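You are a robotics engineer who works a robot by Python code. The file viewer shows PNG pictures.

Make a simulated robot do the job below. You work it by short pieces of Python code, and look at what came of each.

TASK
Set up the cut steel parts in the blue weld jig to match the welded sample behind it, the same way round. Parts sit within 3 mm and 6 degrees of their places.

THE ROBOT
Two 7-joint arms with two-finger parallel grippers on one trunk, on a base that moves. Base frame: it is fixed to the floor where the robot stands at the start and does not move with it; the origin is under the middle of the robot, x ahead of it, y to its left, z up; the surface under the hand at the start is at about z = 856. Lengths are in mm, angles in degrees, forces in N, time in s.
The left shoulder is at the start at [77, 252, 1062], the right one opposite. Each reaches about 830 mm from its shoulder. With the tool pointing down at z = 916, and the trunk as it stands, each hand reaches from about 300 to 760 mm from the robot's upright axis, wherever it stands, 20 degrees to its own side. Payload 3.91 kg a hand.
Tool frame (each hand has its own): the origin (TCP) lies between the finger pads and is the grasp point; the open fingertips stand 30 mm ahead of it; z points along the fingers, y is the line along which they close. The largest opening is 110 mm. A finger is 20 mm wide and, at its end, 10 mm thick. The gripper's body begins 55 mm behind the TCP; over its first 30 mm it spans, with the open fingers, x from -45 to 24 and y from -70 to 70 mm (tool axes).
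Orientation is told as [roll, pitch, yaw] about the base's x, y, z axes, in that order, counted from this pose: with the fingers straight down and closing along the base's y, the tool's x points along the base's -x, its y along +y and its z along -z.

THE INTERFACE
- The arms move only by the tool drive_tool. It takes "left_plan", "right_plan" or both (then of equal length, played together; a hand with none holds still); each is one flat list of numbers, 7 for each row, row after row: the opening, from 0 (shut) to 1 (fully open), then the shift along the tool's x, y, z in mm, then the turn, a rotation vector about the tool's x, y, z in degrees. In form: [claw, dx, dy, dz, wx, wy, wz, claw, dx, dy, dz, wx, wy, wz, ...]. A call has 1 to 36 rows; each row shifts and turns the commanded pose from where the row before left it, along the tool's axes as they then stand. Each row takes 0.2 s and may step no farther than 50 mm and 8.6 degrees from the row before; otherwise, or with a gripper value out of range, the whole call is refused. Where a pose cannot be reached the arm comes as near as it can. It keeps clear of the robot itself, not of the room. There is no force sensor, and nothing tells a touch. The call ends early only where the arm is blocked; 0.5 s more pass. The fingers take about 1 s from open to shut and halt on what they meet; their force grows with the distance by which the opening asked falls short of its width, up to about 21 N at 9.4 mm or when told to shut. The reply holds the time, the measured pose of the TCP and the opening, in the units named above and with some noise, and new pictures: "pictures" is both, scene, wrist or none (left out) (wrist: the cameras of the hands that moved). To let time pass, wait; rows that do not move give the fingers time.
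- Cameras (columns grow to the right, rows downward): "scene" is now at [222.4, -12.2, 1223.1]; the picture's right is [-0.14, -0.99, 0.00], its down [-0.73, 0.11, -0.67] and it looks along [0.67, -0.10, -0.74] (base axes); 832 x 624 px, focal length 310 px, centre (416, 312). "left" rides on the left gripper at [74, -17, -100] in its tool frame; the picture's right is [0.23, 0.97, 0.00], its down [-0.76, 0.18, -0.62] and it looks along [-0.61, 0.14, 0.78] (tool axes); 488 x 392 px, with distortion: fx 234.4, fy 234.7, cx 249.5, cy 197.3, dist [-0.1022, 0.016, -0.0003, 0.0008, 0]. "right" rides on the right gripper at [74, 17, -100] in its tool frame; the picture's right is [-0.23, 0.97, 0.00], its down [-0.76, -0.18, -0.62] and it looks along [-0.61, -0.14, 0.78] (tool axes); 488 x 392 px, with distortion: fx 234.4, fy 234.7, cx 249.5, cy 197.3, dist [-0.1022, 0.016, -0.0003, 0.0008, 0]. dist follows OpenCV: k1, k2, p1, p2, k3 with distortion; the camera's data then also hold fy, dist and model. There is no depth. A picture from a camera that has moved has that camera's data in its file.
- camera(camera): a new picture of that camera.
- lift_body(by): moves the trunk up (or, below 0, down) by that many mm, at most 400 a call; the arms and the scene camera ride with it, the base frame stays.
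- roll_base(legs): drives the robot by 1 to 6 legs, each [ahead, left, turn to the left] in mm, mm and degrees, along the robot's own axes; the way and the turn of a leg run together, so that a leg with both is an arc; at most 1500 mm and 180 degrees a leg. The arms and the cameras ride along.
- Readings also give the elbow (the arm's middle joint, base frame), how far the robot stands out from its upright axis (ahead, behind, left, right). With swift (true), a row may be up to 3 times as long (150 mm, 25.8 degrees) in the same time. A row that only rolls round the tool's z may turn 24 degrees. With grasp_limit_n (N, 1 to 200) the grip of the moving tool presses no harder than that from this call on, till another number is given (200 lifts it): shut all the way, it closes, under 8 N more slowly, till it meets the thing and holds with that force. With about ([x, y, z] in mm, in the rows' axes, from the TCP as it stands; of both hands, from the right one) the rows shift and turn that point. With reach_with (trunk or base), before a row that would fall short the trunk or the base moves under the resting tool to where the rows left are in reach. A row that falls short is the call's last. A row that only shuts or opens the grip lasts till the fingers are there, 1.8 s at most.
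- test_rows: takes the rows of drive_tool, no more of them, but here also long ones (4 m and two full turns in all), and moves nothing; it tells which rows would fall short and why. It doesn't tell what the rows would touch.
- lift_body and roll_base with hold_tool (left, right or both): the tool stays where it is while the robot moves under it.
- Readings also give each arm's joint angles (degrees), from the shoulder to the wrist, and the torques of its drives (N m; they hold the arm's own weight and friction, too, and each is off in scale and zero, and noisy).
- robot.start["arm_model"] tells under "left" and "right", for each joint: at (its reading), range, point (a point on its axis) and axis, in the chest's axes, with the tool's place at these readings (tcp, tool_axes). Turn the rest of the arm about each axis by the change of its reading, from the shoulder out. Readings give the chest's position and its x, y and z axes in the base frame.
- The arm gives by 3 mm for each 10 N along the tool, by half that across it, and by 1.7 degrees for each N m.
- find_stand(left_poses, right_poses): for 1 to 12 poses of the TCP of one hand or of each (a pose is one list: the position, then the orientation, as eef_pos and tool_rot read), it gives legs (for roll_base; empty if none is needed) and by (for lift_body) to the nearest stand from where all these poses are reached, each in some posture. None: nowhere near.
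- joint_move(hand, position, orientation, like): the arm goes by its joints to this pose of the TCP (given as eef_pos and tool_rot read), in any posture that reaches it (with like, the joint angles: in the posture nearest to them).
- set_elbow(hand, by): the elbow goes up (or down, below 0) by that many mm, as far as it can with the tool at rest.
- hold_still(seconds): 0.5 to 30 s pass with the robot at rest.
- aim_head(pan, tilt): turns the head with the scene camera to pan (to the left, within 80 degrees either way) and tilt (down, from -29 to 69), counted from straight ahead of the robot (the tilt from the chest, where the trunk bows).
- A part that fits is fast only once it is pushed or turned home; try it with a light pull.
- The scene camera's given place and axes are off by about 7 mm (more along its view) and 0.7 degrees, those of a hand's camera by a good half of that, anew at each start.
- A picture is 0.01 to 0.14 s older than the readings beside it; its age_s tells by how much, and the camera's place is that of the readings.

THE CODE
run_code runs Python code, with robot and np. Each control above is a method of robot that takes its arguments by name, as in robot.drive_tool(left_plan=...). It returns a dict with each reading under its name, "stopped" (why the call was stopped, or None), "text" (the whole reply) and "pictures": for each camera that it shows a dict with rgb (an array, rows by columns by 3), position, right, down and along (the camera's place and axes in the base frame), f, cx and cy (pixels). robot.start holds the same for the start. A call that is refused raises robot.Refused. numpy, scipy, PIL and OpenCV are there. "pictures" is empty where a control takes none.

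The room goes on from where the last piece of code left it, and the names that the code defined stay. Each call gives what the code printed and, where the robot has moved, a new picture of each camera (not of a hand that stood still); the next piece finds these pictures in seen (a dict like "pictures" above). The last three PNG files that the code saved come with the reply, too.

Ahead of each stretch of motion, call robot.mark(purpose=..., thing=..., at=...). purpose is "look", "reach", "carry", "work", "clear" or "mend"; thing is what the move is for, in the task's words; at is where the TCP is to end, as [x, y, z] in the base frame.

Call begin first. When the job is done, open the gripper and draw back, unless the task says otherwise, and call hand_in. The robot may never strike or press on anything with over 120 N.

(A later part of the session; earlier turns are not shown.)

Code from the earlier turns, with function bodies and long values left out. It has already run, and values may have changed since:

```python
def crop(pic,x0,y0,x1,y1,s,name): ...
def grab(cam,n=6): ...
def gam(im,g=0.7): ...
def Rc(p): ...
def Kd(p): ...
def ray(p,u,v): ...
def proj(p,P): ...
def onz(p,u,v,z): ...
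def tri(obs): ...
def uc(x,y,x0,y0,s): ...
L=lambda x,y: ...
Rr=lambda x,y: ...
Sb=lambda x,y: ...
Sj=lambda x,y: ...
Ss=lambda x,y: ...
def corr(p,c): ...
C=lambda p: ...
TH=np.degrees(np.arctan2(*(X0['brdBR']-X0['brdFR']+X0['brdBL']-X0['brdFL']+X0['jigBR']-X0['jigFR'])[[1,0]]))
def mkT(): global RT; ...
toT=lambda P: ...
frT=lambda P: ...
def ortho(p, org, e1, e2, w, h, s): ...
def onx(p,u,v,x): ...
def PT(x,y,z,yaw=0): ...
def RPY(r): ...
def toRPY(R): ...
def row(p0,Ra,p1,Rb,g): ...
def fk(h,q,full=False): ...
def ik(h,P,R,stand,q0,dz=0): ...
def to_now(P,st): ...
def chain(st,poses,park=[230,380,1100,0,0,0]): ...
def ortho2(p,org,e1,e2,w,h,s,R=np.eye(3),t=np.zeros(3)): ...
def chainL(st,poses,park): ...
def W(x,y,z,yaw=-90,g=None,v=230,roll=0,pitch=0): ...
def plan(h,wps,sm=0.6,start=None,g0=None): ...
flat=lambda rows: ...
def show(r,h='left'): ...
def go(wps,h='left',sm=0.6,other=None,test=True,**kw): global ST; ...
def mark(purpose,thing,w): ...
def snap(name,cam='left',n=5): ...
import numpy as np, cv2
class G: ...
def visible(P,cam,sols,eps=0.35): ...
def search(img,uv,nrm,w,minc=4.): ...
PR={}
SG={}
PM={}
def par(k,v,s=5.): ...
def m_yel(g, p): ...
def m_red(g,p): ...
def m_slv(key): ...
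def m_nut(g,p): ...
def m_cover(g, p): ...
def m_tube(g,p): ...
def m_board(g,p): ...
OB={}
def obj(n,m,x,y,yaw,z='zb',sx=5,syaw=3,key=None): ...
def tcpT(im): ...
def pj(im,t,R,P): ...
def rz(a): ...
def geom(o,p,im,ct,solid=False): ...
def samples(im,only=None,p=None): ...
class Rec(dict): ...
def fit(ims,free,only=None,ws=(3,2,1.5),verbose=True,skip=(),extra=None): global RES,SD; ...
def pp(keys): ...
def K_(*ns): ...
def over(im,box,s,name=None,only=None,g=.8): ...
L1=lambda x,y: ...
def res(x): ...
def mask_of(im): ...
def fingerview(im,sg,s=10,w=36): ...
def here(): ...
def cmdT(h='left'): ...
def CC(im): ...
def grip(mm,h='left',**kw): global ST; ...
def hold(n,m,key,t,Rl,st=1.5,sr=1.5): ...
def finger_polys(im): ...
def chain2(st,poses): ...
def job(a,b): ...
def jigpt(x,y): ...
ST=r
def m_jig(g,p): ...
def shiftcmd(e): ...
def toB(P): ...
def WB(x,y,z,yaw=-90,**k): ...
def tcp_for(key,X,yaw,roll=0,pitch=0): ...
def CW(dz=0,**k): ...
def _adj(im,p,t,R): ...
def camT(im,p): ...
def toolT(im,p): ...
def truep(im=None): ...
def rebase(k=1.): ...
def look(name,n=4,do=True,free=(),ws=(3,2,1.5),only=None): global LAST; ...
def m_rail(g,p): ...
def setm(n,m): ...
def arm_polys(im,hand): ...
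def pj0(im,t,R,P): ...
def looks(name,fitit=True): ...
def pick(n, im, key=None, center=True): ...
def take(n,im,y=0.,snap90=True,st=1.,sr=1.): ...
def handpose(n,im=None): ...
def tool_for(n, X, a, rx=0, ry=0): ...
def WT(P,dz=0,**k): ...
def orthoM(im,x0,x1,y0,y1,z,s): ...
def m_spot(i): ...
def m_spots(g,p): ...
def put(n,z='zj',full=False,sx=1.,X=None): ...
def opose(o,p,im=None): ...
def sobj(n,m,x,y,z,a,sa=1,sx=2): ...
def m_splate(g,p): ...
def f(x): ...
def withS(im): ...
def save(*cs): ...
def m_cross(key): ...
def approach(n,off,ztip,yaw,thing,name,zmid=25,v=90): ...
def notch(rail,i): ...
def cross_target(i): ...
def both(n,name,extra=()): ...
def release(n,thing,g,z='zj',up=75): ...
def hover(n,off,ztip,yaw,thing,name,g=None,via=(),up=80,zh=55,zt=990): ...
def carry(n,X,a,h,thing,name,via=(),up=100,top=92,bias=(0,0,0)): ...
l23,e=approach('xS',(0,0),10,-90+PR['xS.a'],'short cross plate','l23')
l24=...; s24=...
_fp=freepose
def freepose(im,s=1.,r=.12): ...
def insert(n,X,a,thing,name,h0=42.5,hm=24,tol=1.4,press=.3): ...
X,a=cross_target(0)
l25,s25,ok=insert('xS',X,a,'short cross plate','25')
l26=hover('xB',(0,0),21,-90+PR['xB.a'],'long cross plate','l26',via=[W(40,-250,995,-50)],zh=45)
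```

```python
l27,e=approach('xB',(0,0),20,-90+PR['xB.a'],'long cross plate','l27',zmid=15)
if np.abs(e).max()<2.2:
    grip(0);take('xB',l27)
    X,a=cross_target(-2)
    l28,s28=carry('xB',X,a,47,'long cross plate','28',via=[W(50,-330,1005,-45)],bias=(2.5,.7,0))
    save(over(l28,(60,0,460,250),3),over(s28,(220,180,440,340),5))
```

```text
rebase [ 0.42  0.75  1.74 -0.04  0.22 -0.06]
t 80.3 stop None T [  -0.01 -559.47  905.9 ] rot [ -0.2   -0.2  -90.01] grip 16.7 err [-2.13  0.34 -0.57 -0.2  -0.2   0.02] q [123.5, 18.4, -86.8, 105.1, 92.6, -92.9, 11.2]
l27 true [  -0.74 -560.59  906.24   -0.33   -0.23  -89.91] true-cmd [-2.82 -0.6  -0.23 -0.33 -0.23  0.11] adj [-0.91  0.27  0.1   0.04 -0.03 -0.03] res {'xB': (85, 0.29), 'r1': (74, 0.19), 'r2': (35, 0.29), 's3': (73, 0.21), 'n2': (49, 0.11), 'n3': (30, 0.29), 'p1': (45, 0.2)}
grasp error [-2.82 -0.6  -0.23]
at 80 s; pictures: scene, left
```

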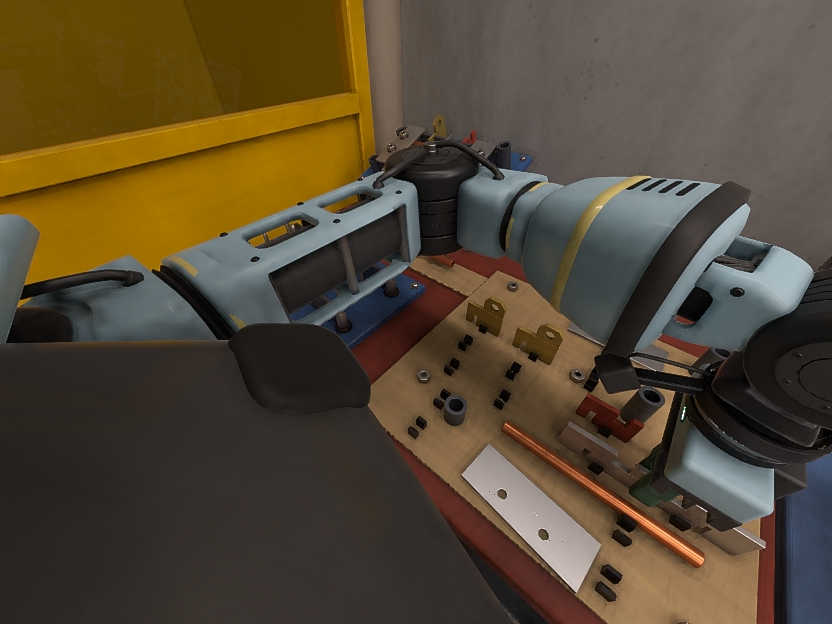

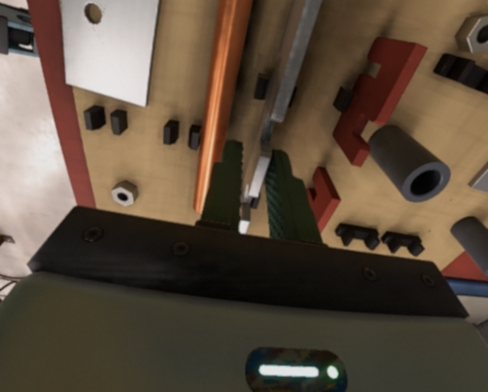

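```python
def close_on(e,k=.85,g=0,pre=None):
    # centre the hand by -e while the fingers begin to close
    c=cmdT()
    if np.abs(e[:2]).max()>1.2: go([W(c[0]-k*e[0],c[1]-k*e[1],c[2],c[5],roll=c[3],pitch=c[4],g=pre,t=.2)],sm=.2)
    grip(g)
close_on(e,pre=13)
take('xB',l27)
PR['xBh.x']=PM['xBh.x']=0.1
X,a=cross_target(-2)
l28,s28=carry('xB',X,a,47,'long cross plate','28',via=[W(50,-330,1005,-45)],bias=(0,.3,0))
save(over(l28,(60,0,460,250),3),over(s28,(220,180,440,340),5))
```

```text
Traceback (most recent call last):
  File "code49", line 7, in <module>
    close_on(e,pre=13)
    ~~~~~~~~^^^^^^^^^^
  File "code49", line 5, in close_on
    if np.abs(e[:2]).max()>1.2: go([W(c[0]-k*e[0],c[1]-k*e[1],c[2],c[5],roll=c[3],pitch=c[4],g=pre,t=.2)],sm=.2)
                                    ~^^^^^^^^^^^^^^^^^^^^^^^^^^^^^^^^^^^^^^^^^^^^^^^^^^^^^^^^^^^^^^^^^^^
TypeError: W() got an unexpected keyword argument 't'
at 80 s; pictures: none, as the robot has not moved
```

```python
def W(x,y,z,yaw=-90,g=None,v=230,roll=0,pitch=0,t=0):
    return dict(p=np.r_[frT([x,y,z]),roll,pitch,yaw+TH],g=g,v=v,t=t)
close_on(e,pre=13)
take('xB',l27)
X,a=cross_target(-2)
l28,s28=carry('xB',X,a,47,'long cross plate','28',via=[W(50,-330,1005,-45)],bias=(0,.3,0))
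save(over(l28,(60,0,460,250),3),over(s28,(220,180,440,340),5))
```

```text
t 81.2 stop None T [   3.88 -559.7   906.8 ] rot [ -0.2   -0.2  -90.01] grip 12.8 err [-0.57 -0.27  0.33 -0.2  -0.2   0.02] q [123.5, 18.6, -86.8, 104.7, 92.5, -92.9, 10.6]
t 81.7 stop None T [   3.68 -559.68  906.8 ] rot [ -0.2   -0.2  -90.01] grip 5.8 err [-0.77 -0.27  0.33 -0.2  -0.2   0.02] q [123.5, 18.6, -86.8, 104.7, 92.6, -92.9, 10.6]
in hand [ 0.8   3.11 49.75]
angles [ -0.23  -0.33 -89.89]
t 86.2 stop None T [  7.74 -83.34 958.1 ] rot [-0.8   0.2   0.39] grip 5.8 err [-0.16  1.04 -4.9  -0.47  0.2  -0.23] q [129.1, 98.7, -80.2, 122.6, 99.1, -104.3, 39.8]
l28 true [  7.35 -84.09 959.55  -0.85   0.26   0.41] true-cmd [-0.46  0.31 -3.45 -0.52  0.26 -0.21] adj [ 0.64  0.22  0.82 -0.11 -0.01 -0.02] res {'jig': (293, 0.3), 'y1': (44, 0.3), 'spots': (142, 0.19), 'railA': (91, 0.18), 'railB': (121, 0.34), 'xA': (97, 0.45), 'xS': (115, 0.39), 'xB': (55, 0.09)}
xBh.x=0.69(0.16)  xBh.y=0.24(0.16)  xBh.z=49.92(0.26)  xBh.rx=0.30(0.21)  xBh.ry=0.34(0.21)  xBh.a=-0.05(0.13)
part [  6.43 -84.59 909.65   0.57   0.87  90.37]
want [  7.01 -84.39 866.25] 90.62118274220258
at 86 s; pictures: scene, left, v7.png
```

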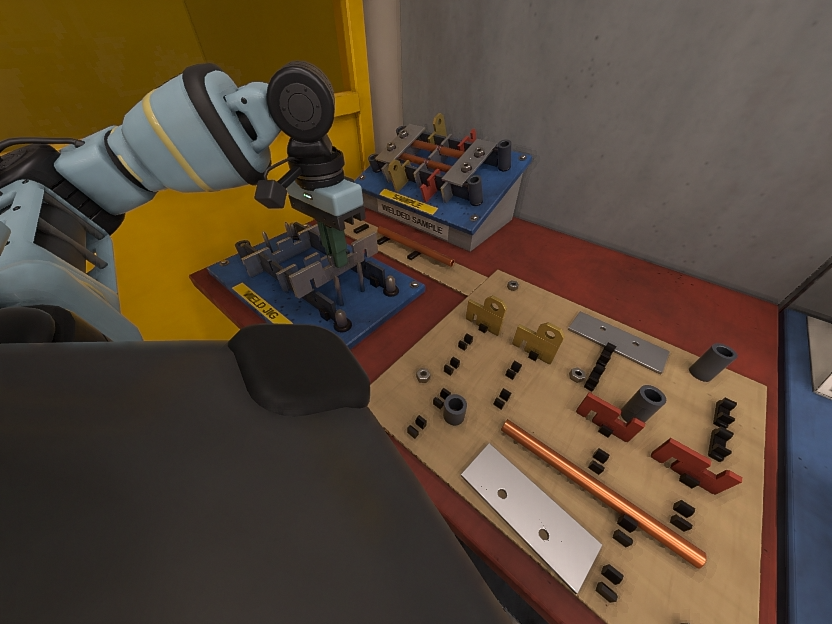

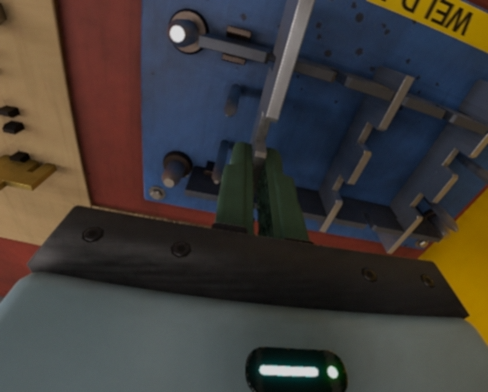

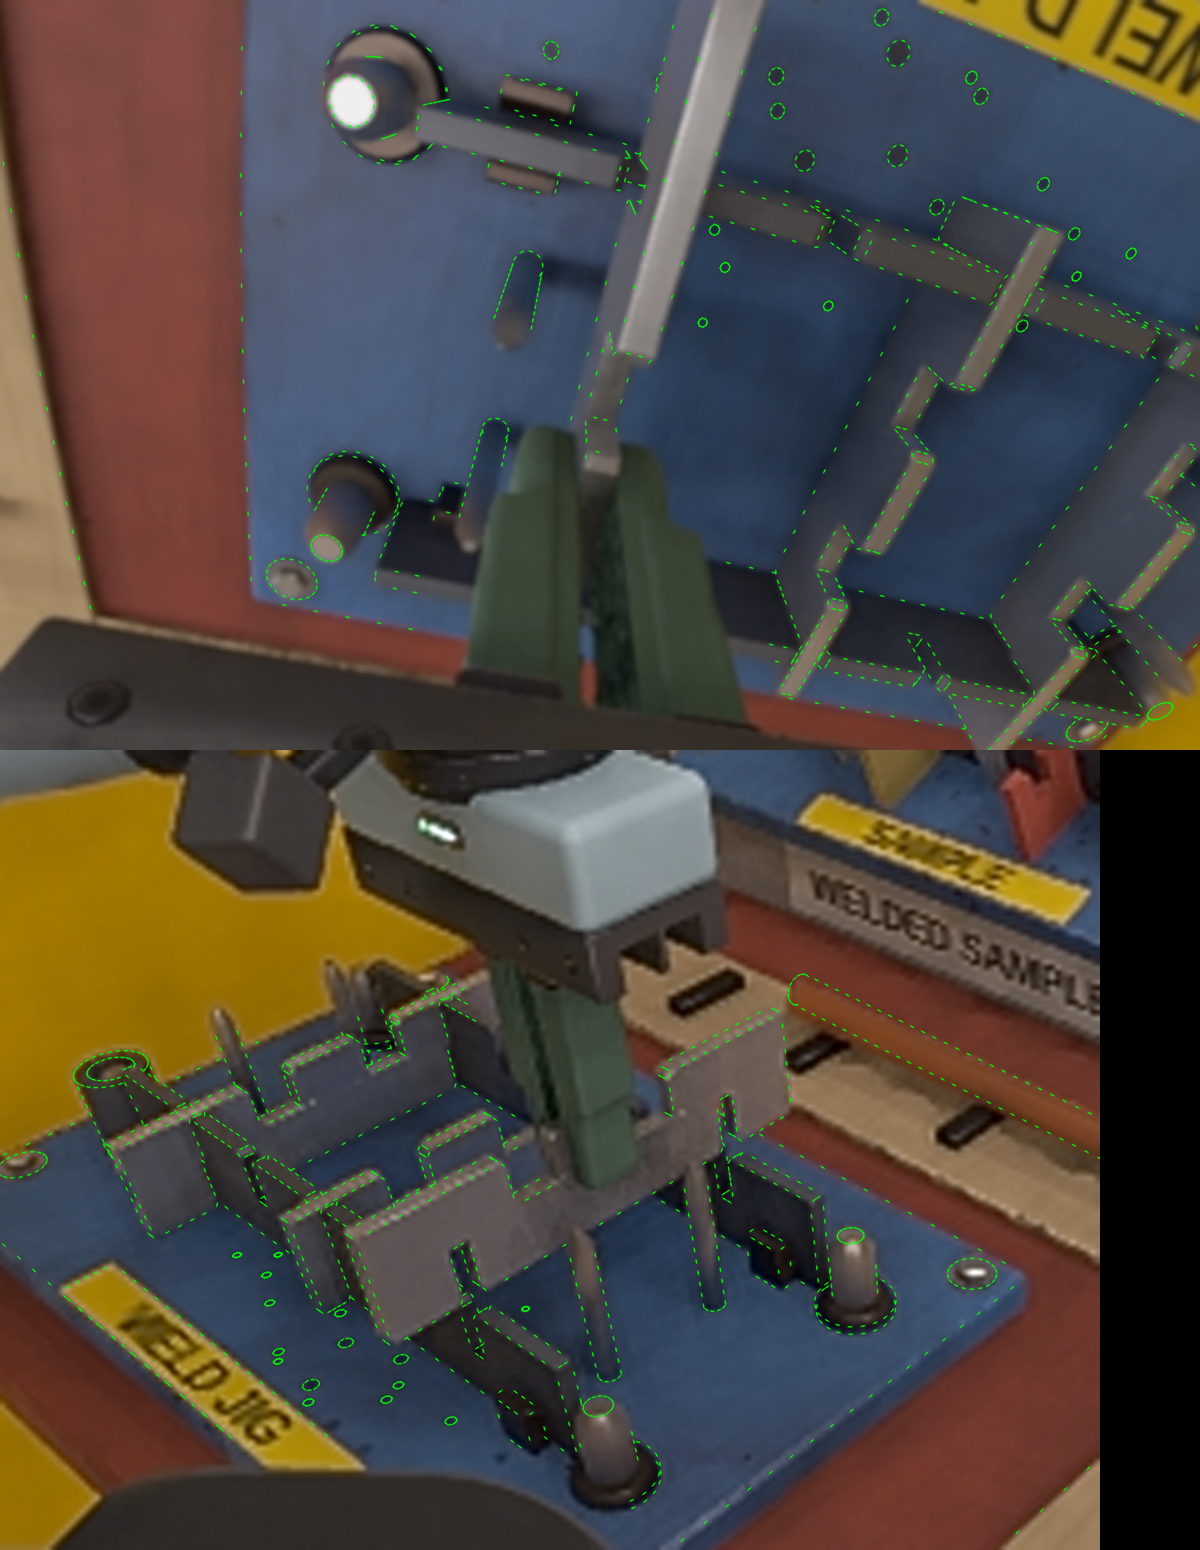

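```python
SG['xBh.ry']=.12
fit([l28,s28],set(K_('railAj','railBj','xBh','xAj','xSj','l28','s_28')),ws=(1.5,1.2),verbose=False)
X,a=cross_target(-2);print(X,a,handpose('xB'))
l29,s29,ok=insert('xB',X,a,'long cross plate','29',h0=41.5);print(ok)
save(over(s29,(240,200,400,320),6))
```

```text
[  7.09 -84.62 866.25] 90.60587015421216 [  6.55 -84.47 909.65   0.63   0.6   90.35]
rebase [-0.39  0.29 -3.49 -0.54  0.29 -0.22]
t 87.7 stop None T [  8.72 -84.83 940.1 ] rot [-0.2  -0.5   0.99] grip 5.8 err [ 1.3   0.05 -0.03  0.07 -0.16  0.33] q [127.0, 99.6, -81.9, 124.0, 96.4, -100.6, 40.2]
l29a true [  8.4  -84.85 939.54  -0.31  -0.49   0.89] true-cmd [ 0.98 -0.08 -0.59 -0.04 -0.15  0.23] adj [ 0.87  0.81 -0.02 -0.01  0.16 -0.02] res {'jig': (256, 0.31), 'y1': (39, 0.26), 'spots': (124, 0.24), 'railA': (91, 0.15), 'railB': (106, 0.34), 'xA': (76, 0.37), 'xS': (112, 0.34), 'xB': (53, 0.15)}
xBh.x=0.69(0.15)  xBh.y=0.36(0.15)  xBh.z=49.49(0.27)  xBh.rx=0.15(0.22)  xBh.ry=0.06(0.11)  xBh.a=-0.08(0.13)
part [  8.12 -84.75 890.02  -0.34   0.03  90.81]
mid error [ 1.04 -0.14 -0.23] 0.19931146223009932
rebase [ 0.97 -0.08 -0.61 -0.03 -0.16  0.23]
t 89.2 stop None T [  6.58 -85.15 916.  ] rot [ 0.   -0.3   0.79] grip 5.8 err [-1.34 -0.49  0.55  0.27 -0.15  0.1 ] q [124.3, 100.2, -84.1, 124.8, 94.1, -96.6, 39.8]
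l29b true [  8.01 -85.5  916.27  -0.21  -0.3    0.7 ] true-cmd [ 0.05 -0.72  0.82  0.06 -0.15  0.01] adj [ 0.89 -0.23  0.79 -0.14  0.    0.02] res {'jig': (181, 0.39), 'spots': (114, 0.21), 'railA': (27, 0.15), 'railB': (102, 0.31), 'xA': (45, 0.36), 'xS': (94, 0.35), 'xB': (40, 0.13)}
xBh.x=0.89(0.23)  xBh.y=0.47(0.16)  xBh.z=49.54(0.33)  xBh.rx=0.27(0.26)  xBh.ry=0.00(0.11)  xBh.a=-0.14(0.14)
part [  7.38 -85.22 866.73  -0.03  -0.12  90.55]
end error [ 0.3  -0.6   0.47] -0.052041812798336196 [4.57, -1.52, 7.99, -1.06, 0.13, -0.24, -0.06]
True
at 89 s; pictures: scene, left, v8.png
```

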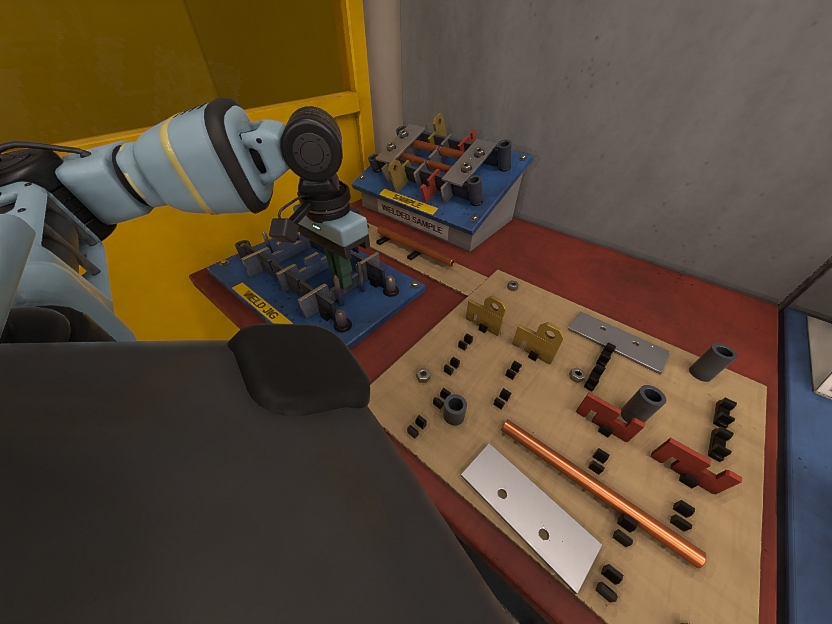

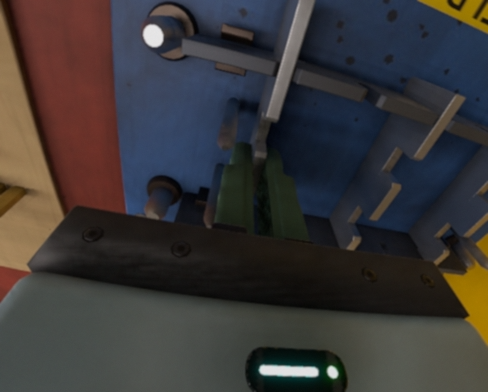

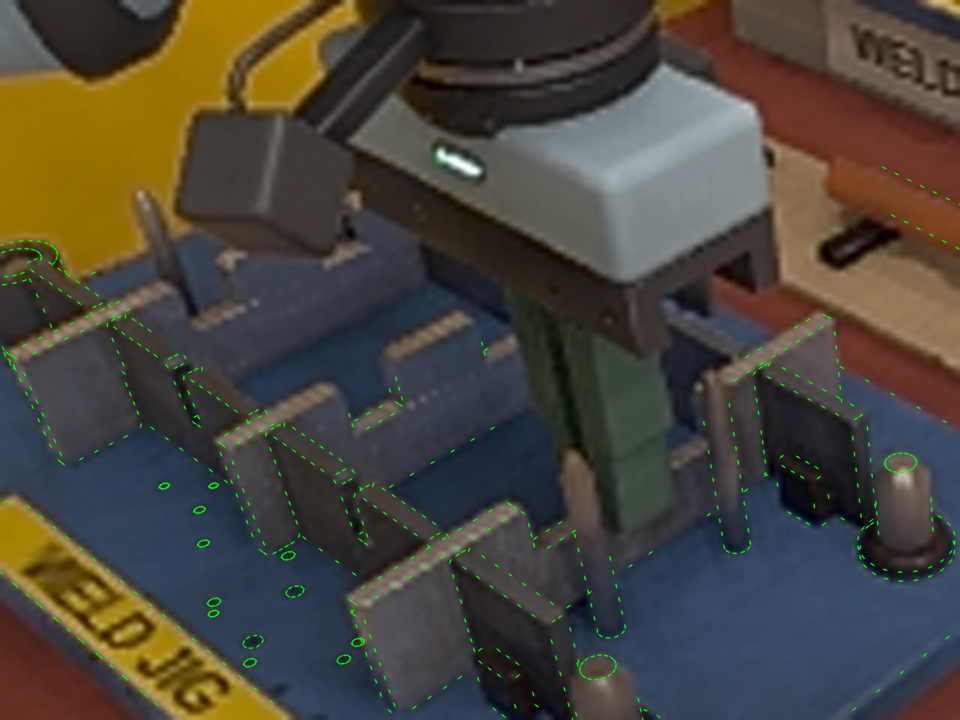

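```python
_take=take
def take(n,im,flat=True,**k):
    _take(n,im,**k)
    if flat: SG[n+'h.ry']=.12;SG[n+'h.a']=.3;PM[n+'h.y']=PR[n+'h.y']=.3;SG[n+'h.y']=.3
def lug_target(rail,i):
    X=notch(rail,i);return np.r_[X[:2],PR['zj']],PR[rail+'j.a']+(90 if rail=='railA' else -90)
release('xB','long cross plate',18);shiftcmd([0,0,2,0,0,0])
l30=hover('y1',(0,-22),18,-90+PR['y1.a'],'yellow lug','l30',via=[W(60,-200,1000,-45)],zh=62,zt=1000)
l31,e=approach('y1',(0,-22),18,-90+PR['y1.a'],'yellow lug','l31',zmid=30)
if np.abs(e).max()<3.2:
    close_on(e,pre=14);take('y1',l31)
    X,a=lug_target('railA',1)
    l32,s32=carry('y1',X,a,47,'yellow lug','32',via=[W(95,-140,1003,-45)],up=85,top=88,bias=(1,.3,-1))
    save(over(l32,(60,0,460,250),3),over(s32,(220,170,440,330),5))
```

```text
t 89.8 stop None T [  7.41 -84.82 914.1 ] rot [ 0.   -0.3   0.79] grip 17.7 err [-0.54 -0.09 -1.35  0.27 -0.15  0.1 ] q [124.2, 100.2, -84.1, 124.8, 94.0, -96.4, 39.8]
t 93.9 stop None T [  98.28 -317.96  962.  ] rot [  0.     0.3  -89.81] grip 17.7 err [-3.33 -1.77 -4.47  0.    0.3   0.19] q [127.3, 55.7, -81.8, 109.9, 97.1, -101.2, -20.5]
l30 true [  98.25 -318.72  962.69   -0.1     0.38  -89.89] true-cmd [-3.5  -2.25 -3.78 -0.1   0.38  0.11] adj [0.82 0.22 0.33 0.03 0.14 0.06] res {'board': (50, 0.17), 'y1': (88, 0.26), 's2': (76, 0.19), 'n1': (50, 0.39), 'n4': (51, 0.32), 'p1': (56, 0.1)}
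y1.x=101.81(0.14)  y1.y=-294.36(0.15)  y1.a=-0.20(0.21)
rebase [-3.5  -2.25 -3.78 -0.1   0.38  0.11]
t 95.5 stop None T [ 104.33 -315.26  904.  ] rot [  0.3    0.   -90.31] grip 17.7 err [ 2.5   1.32 -0.47  0.3   0.   -0.11] q [120.8, 57.1, -83.6, 111.1, 91.0, -95.1, -22.0]
l31 true [ 102.6  -315.83  904.83    0.31   -0.04  -90.31] true-cmd [ 0.86  0.53  0.36  0.31 -0.04 -0.11] adj [-0.99  0.16  0.19  0.05  0.1  -0.03] res {'board': (33, 0.45), 'y1': (53, 0.35), 's2': (68, 0.25), 'n1': (49, 0.29), 'n4': (50, 0.41), 'p1': (46, 0.13)}
grasp error [0.86 0.53 0.36]
t 96.0 stop None T [ 103.93 -315.23  904.  ] rot [  0.2    0.   -90.31] grip 5.9 err [ 2.1   1.32 -0.47  0.2   0.   -0.11] q [120.8, 57.1, -83.6, 111.1, 91.1, -95.1, -22.0]
in hand [21.5  -1.16 48.34]
angles [ -0.04   0.31 -90.11]
t 100.2 stop None T [ 85.41  44.29 963.8 ] rot [ 0.    0.   -0.51] grip 5.9 err [ 2.64  1.89  1.21 -0.31  0.   -0.38] q [123.4, 93.4, -76.1, 91.0, 90.2, -105.1, 11.4]
l32 true [ 86.11  42.69 963.96   0.11  -0.14  -0.57] true-cmd [ 3.48  0.06  1.37 -0.2  -0.14 -0.44] adj [ 2.   -1.89  0.61  0.19  0.06 -0.05] res {'jig': (177, 0.21), 't2': (51, 0.85), 'railA': (149, 0.27), 'xA': (80, 0.5), 'xS': (59, 0.34), 'xB': (46, 0.16), 'y1': (43, 0.18)}
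y1h.x=22.04(0.27)  y1h.y=0.03(0.10)  y1h.z=47.87(0.41)  y1h.rx=0.47(0.39)  y1h.ry=-0.04(0.11)  y1h.a=-0.09(0.24)
part [ 64.19  43.03 916.05   0.32   0.16  89.34]
want [ 62.13  43.54 866.25] 89.87145075830928
at 100 s; pictures: scene, left, v9.png
```

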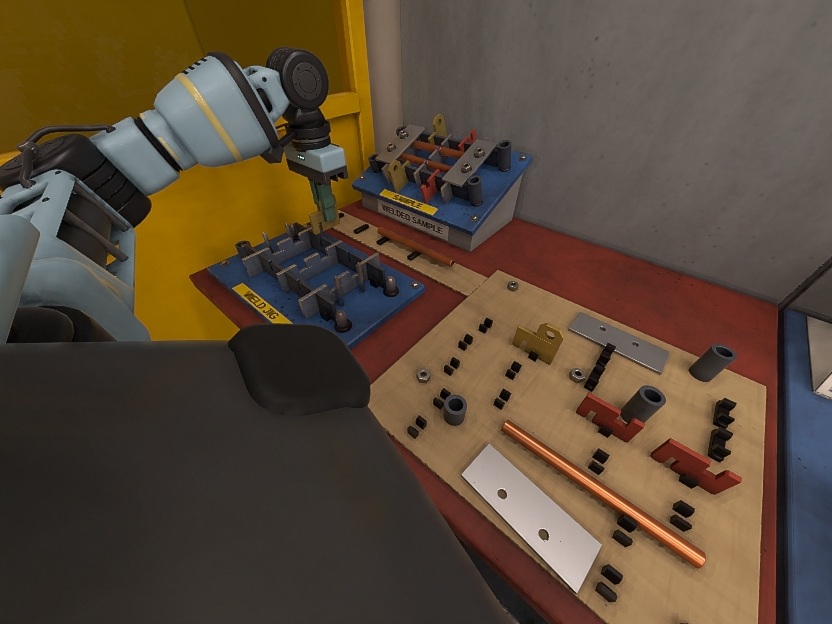

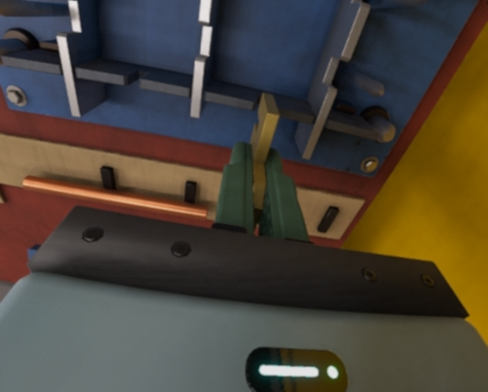

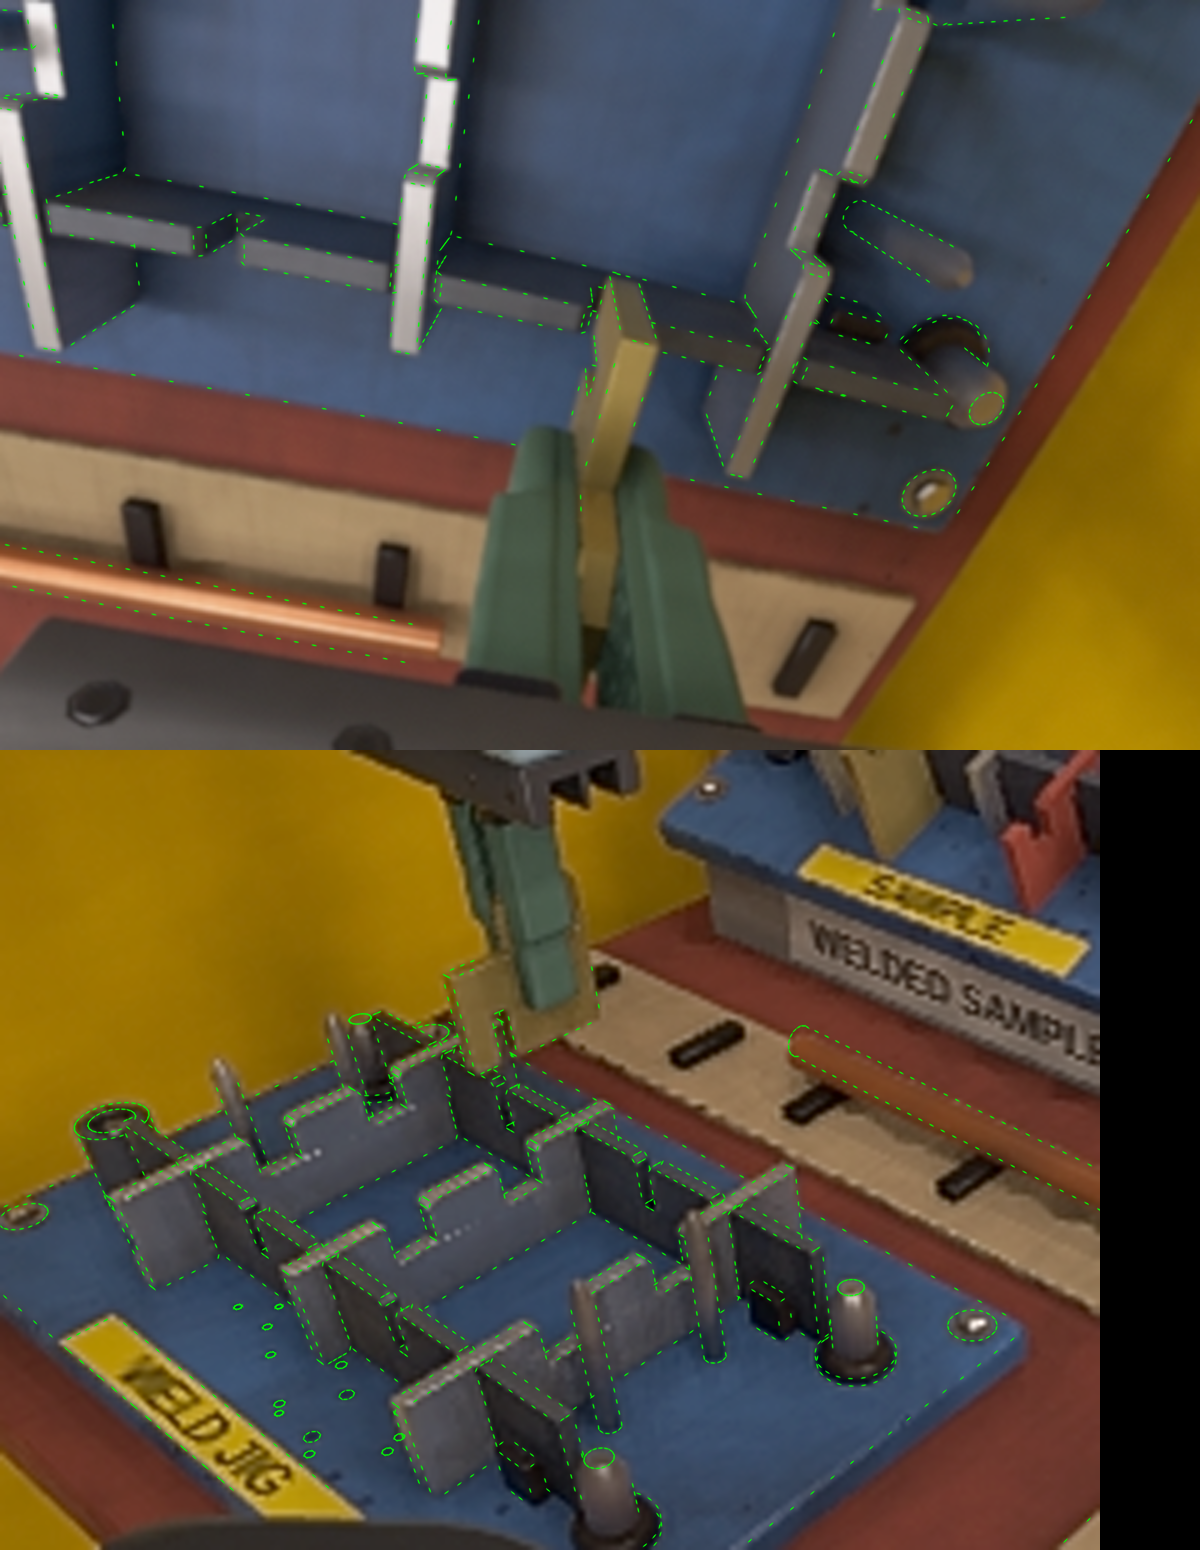

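```python
JO=lambda:[k for k,o in OB.items() if o['key'].endswith('j') and o['kind']=='table']
def refit(ims,n=None,objs=None):
    ks=[OB[k]['key'] for k in (objs if objs is not None else JO())]+([OB[n]['key']] if n else [])
    fit(ims,set(K_(*ks,*[i['name'] for i in ims])),ws=(1.5,1.2),verbose=False,only=[k for k in OB if k not in('t1','t2') or k==n or k in (objs or JO())])
refit([l32,s32],'y1');X,a=lug_target('railA',1);print(X,a,handpose('y1'))
l33,s33,ok=insert('y1',X,a,'yellow lug','33');print(ok)
save(over(s33,(250,180,410,300),6))
```

```text
[ 61.75  43.43 866.25] 90.06595540744588 [ 64.29  43.52 915.72   0.2    0.33  89.32]
rebase [ 3.39  0.64  1.34 -0.36 -0.15 -0.44]
t 102.0 stop None T [ 84.65  43.56 937.6 ] rot [ 0.5  -0.3   0.29] grip 5.9 err [ 1.31  0.49 -0.93  0.22  0.04  0.11] q [120.7, 94.8, -78.2, 92.7, 90.1, -100.2, 12.5]
l33a true [ 85.24  43.53 937.6    0.45  -0.31   0.23] true-cmd [ 1.93  0.35 -0.93  0.17  0.03  0.05] adj [ 2.61  1.76 -1.19  0.01  0.04 -0.  ] res {'jig': (117, 0.23), 'railA': (138, 0.2), 'xA': (75, 0.38), 'xS': (60, 0.16), 'xB': (46, 0.18), 'y1': (42, 0.17)}
y1h.x=21.76(0.33)  y1h.y=0.08(0.11)  y1h.z=47.96(0.49)  y1h.rx=0.13(0.45)  y1h.ry=-0.03(0.11)  y1h.a=-0.16(0.25)
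part [ 63.74  43.9  889.53  -0.18  -0.17  90.08]
mid error [ 1.99  0.47 -0.73] 0.010916814861730018
STOP
False
at 102 s; pictures: scene, left, v10.png
```

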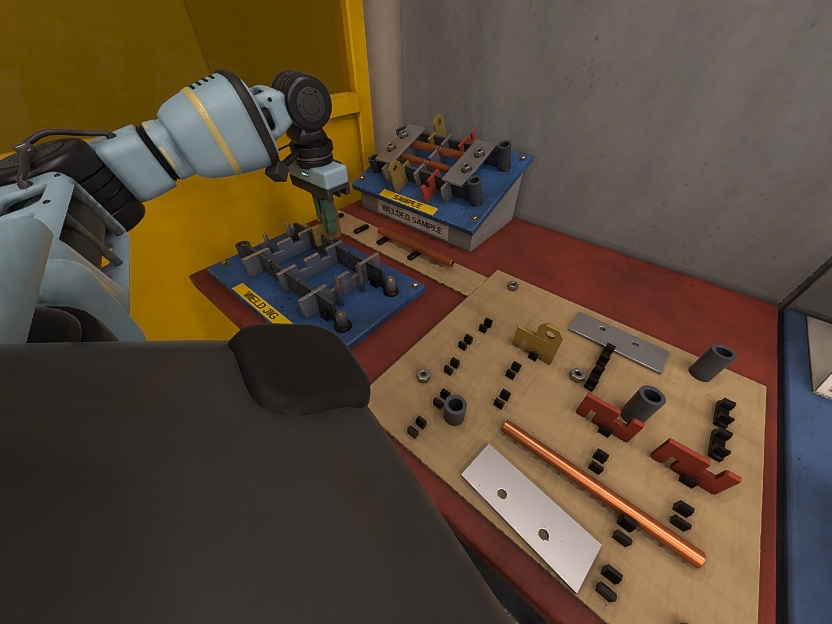

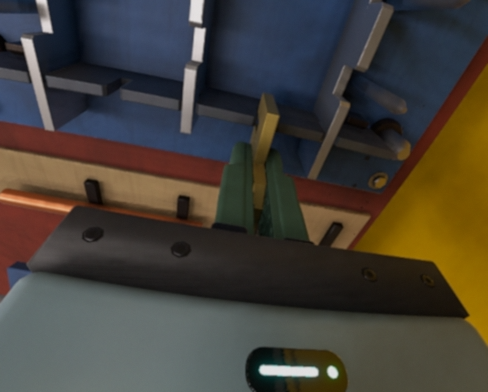

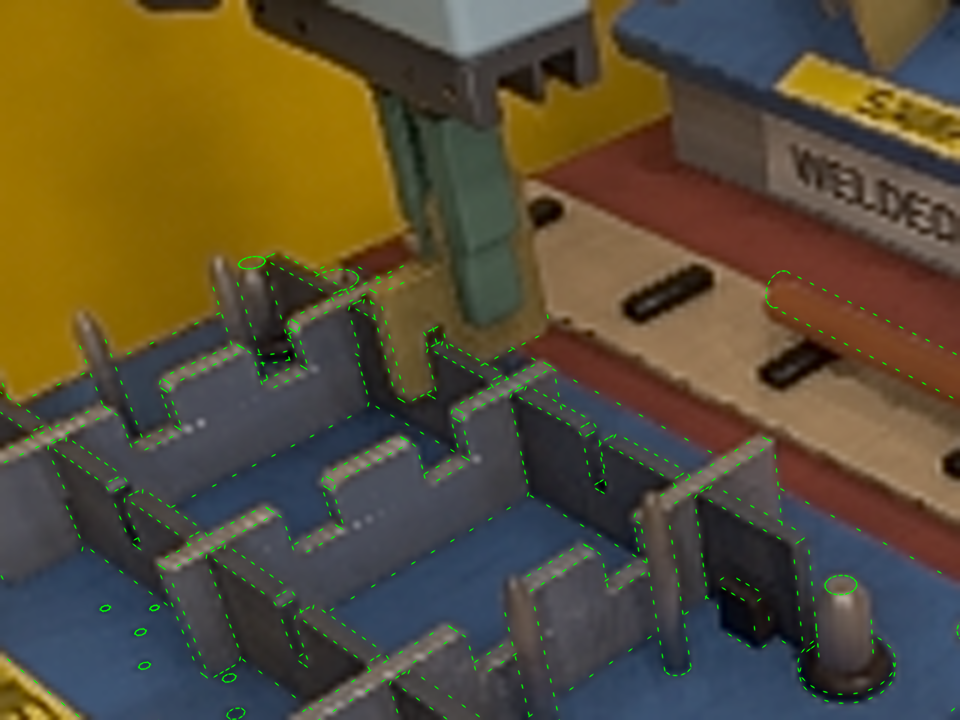

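```python
def finish(n,X,a,thing,name,hm=None,press=.3):
    H=handpose(n);rebase();P=tool_for(n,X,a);mark('carry',thing,WT(P))
    if hm is not None:
        go([WT(P,min(H[2]-X[2]-1,22.5),v=8),WT(P,hm,v=25)],sm=.4)
        im,s=both(n,name+'c');H=handpose(n);e=H[:3]-X-[0,0,hm];print('mid error',e,(H[5]-a+180)%360-180)
        if abs(e[2])>2.2 or np.abs(H[3:5]).max()>2: print('STOP');return im,s,False
        rebase();P=tool_for(n,X+[.4*e[0],.4*e[1],0],a)
    go([WT(P,-press,v=30)],sm=.4)
    im,s=both(n,name+'d');H=handpose(n);e=H[:3]-X;print('end error',e,(H[5]-a+180)%360-180,ST['left_joint torques'])
    return im,s,bool(abs(e[2])<1.4 and np.abs(H[3:5]).max()<2)
l33,s33,ok=finish('y1',X,a,'yellow lug','33',hm=14);print(ok)
save(over(s33,(260,190,390,290),6))
```

```text
rebase [ 1.93  0.35 -0.92  0.17  0.03  0.05]
t 103.5 stop None T [ 81.64  43.51 928.3 ] rot [ 0.4  -0.4   0.29] grip 5.9 err [-1.79  0.16  0.04  0.12 -0.27  0.07] q [119.7, 95.5, -79.0, 93.6, 90.2, -98.4, 12.7]
l33c true [ 82.33  43.59 928.32   0.53  -0.38   0.26] true-cmd [-1.07  0.4   0.06  0.25 -0.25  0.04] adj [ 1.33  0.34 -0.22 -0.05 -0.03 -0.05] res {'jig': (109, 0.19), 'railA': (132, 0.25), 'xA': (74, 0.39), 'xS': (58, 0.15), 'xB': (48, 0.19), 'y1': (39, 0.29)}
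y1h.x=21.91(0.32)  y1h.y=0.09(0.12)  y1h.z=48.11(0.48)  y1h.rx=0.35(0.46)  y1h.ry=-0.02(0.11)  y1h.a=-0.15(0.26)
part [ 60.74  44.03 880.07  -0.03  -0.25  90.12]
mid error [-1.01  0.6  -0.19] 0.05055050304281394
rebase [-1.07  0.4   0.06  0.25 -0.25  0.04]
t 104.8 stop None T [ 81.85  43.69 914.6 ] rot [0.   0.1  0.29] grip 5.9 err [-1.13  0.18  0.4  -0.29  0.45  0.08] q [118.4, 95.7, -80.1, 93.5, 90.7, -96.2, 12.5]
l33d true [ 82.49  42.93 914.61   0.11   0.03   0.26] true-cmd [-0.47 -0.49  0.42 -0.18  0.38  0.05] adj [ 1.06 -0.15  0.83 -0.02 -0.08 -0.06] res {'jig': (94, 0.25), 'railA': (127, 0.24), 'xA': (74, 0.39), 'xS': (65, 0.2), 'xB': (34, 0.21), 'y1': (36, 0.25)}
y1h.x=21.62(0.34)  y1h.y=0.14(0.13)  y1h.z=48.23(0.58)  y1h.rx=0.02(0.48)  y1h.ry=-0.03(0.11)  y1h.a=-0.20(0.27)
part [ 60.85  43.06 866.4    0.05   0.17  90.06]
end error [-0.9  -0.37  0.15] -0.004260613725023177 [6.18, 0.63, 8.95, -0.45, 0.15, 0.06, -0.07]
True
at 105 s; pictures: scene, left, v11.png
```

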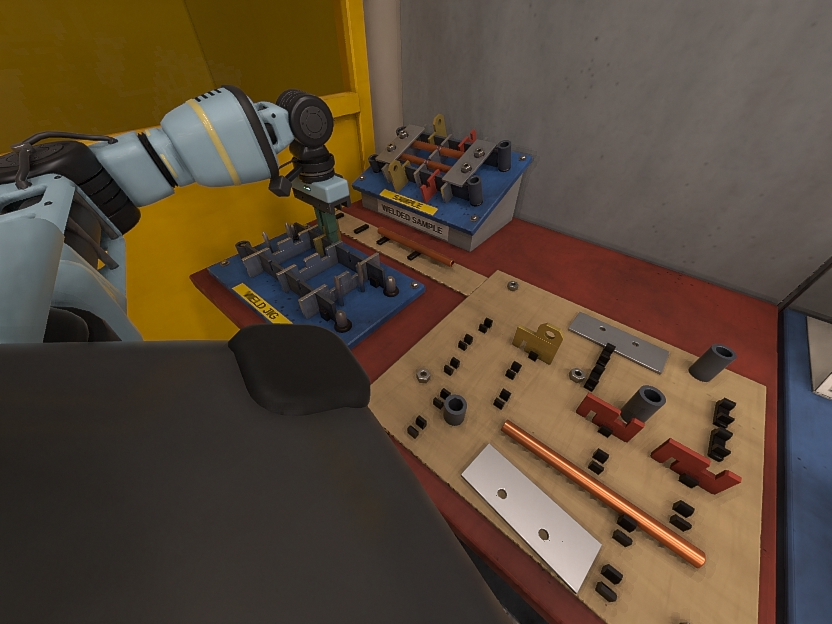

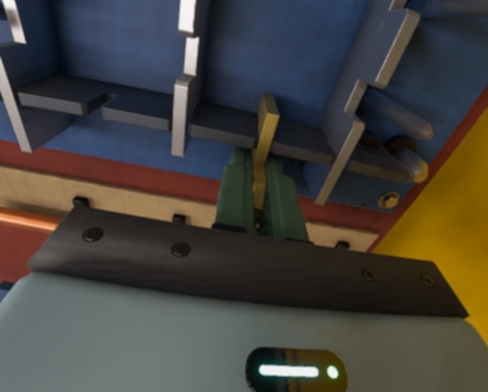

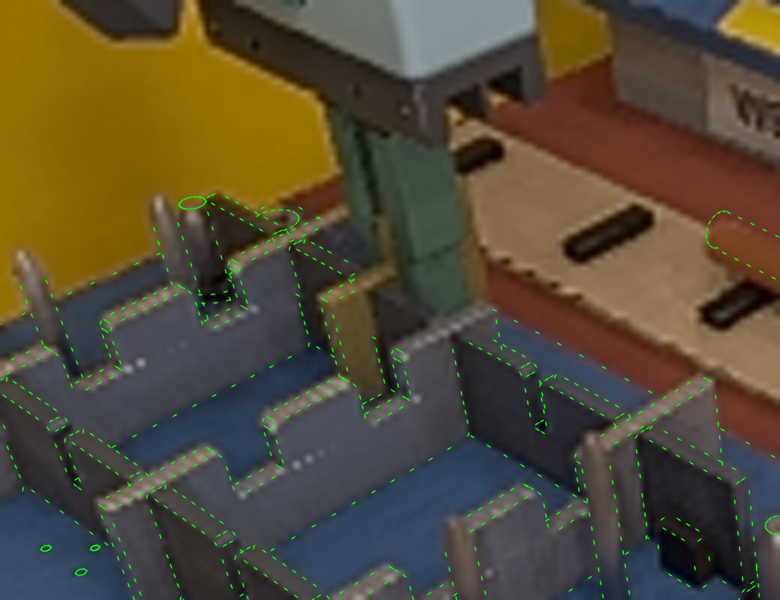

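```python
release('y1','yellow lug',18,up=100);shiftcmd([-2,0,0,0,0,0])
l34=hover('y2',(0,-22),18,-90+PR['y2.a'],'yellow lug','l34',via=[W(95,-180,1010,-45)],zh=62,zt=1000,up=100)
l35,e=approach('y2',(0,-22),18,-90+PR['y2.a'],'yellow lug','l35',zmid=30)
if np.abs(e).max()<3.2:
    close_on(e,pre=14);take('y2',l35)
    X,a=lug_target('railB',1)
    l36,s36=carry('y2',X,a,47,'yellow lug','36',via=[W(20,-180,1005,-135)],up=85,top=88)
    save(over(l36,(60,0,460,250),3),over(s36,(180,180,400,340),5))
```

```text
t 105.4 stop None T [ 81.52  43.32 912.8 ] rot [0.   0.1  0.29] grip 18.1 err [-1.43 -0.22 -1.4  -0.29  0.45  0.08] q [118.2, 95.7, -80.2, 93.5, 90.7, -96.0, 12.5]
t 109.4 stop None T [ 103.96 -401.93  968.  ] rot [ -0.2    0.1  -89.71] grip 18.1 err [ 2.01 -0.18  1.53 -0.2   0.1   0.18] q [128.8, 42.2, -82.7, 103.1, 97.7, -100.4, -13.5]
l34 true [ 102.89 -402.59  967.9    -0.17    0.1   -89.69] true-cmd [ 0.92 -1.01  1.43 -0.17  0.1   0.2 ] adj [-0.41 -0.23  0.79  0.04  0.12  0.04] res {'board': (32, 0.17), 'y2': (81, 0.24), 's2': (75, 0.21), 'n4': (48, 0.24), 'p1': (114, 0.1), 'p2': (61, 0.22), 't1': (45, 0.56)}
y2.x=101.79(0.12)  y2.y=-379.49(0.14)  y2.a=-0.20(0.24)
rebase [ 0.92 -1.01  1.43 -0.17  0.1   0.2 ]
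t 111.0 stop None T [ 102.17 -400.58  904.7 ] rot [  0.2   -0.3  -90.21] grip 18.1 err [ 0.38  0.95  0.23  0.2  -0.3  -0.01] q [123.0, 43.8, -86.0, 105.9, 91.8, -94.0, -13.6]
l35 true [ 101.81 -401.32  904.39    0.18   -0.26  -90.18] true-cmd [ 0.1   0.17 -0.09  0.18 -0.26  0.02] adj [ 0.6   0.1  -0.82  0.01 -0.01  0.03] res {'y2': (61, 0.34), 'p1': (61, 0.05), 'p2': (51, 0.24)}
grasp error [ 0.1   0.17 -0.09]
t 111.6 stop None T [ 102.54 -401.01  904.7 ] rot [  0.2   -0.3  -90.21] grip 6.2 err [ 0.78  0.55  0.23  0.2  -0.3  -0.01] q [123.0, 43.7, -85.9, 105.8, 91.7, -94.0, -13.7]
in hand [22.05 -0.24 47.81]
angles [ -0.26   0.18 -89.98]
t 115.8 stop None T [-69.06  43.95 958.3 ] rot [   0.6     0.1  -179.51] grip 6.2 err [ 1.05  0.73 -2.77  0.42  0.1   0.35] q [112.4, 121.7, -69.5, 117.4, 100.8, -98.1, -168.0]
l36 true [ -69.1    45.41  959.03    0.6     0.23 -179.68] true-cmd [ 1.07  2.11 -2.04  0.42  0.23  0.18] adj [-0.26  1.22  0.55 -0.01 -0.07  0.01] res {'jig': (202, 0.24), 's1': (53, 0.34), 'spots': (123, 0.18), 'railB': (149, 0.23), 'xA': (67, 0.44), 'xS': (74, 0.21), 'xB': (88, 0.2), 'y2': (39, 0.35)}
y2h.x=22.62(0.27)  y2h.y=0.50(0.11)  y2h.z=47.90(0.36)  y2h.rx=0.06(0.41)  y2h.ry=0.02(0.11)  y2h.a=-0.10(0.26)
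part [-46.28  44.54 911.23   0.29  -0.39 -89.79]
want [-48.12  42.9  866.25] -89.86016830236979
at 116 s; pictures: scene, left, v12.png
```

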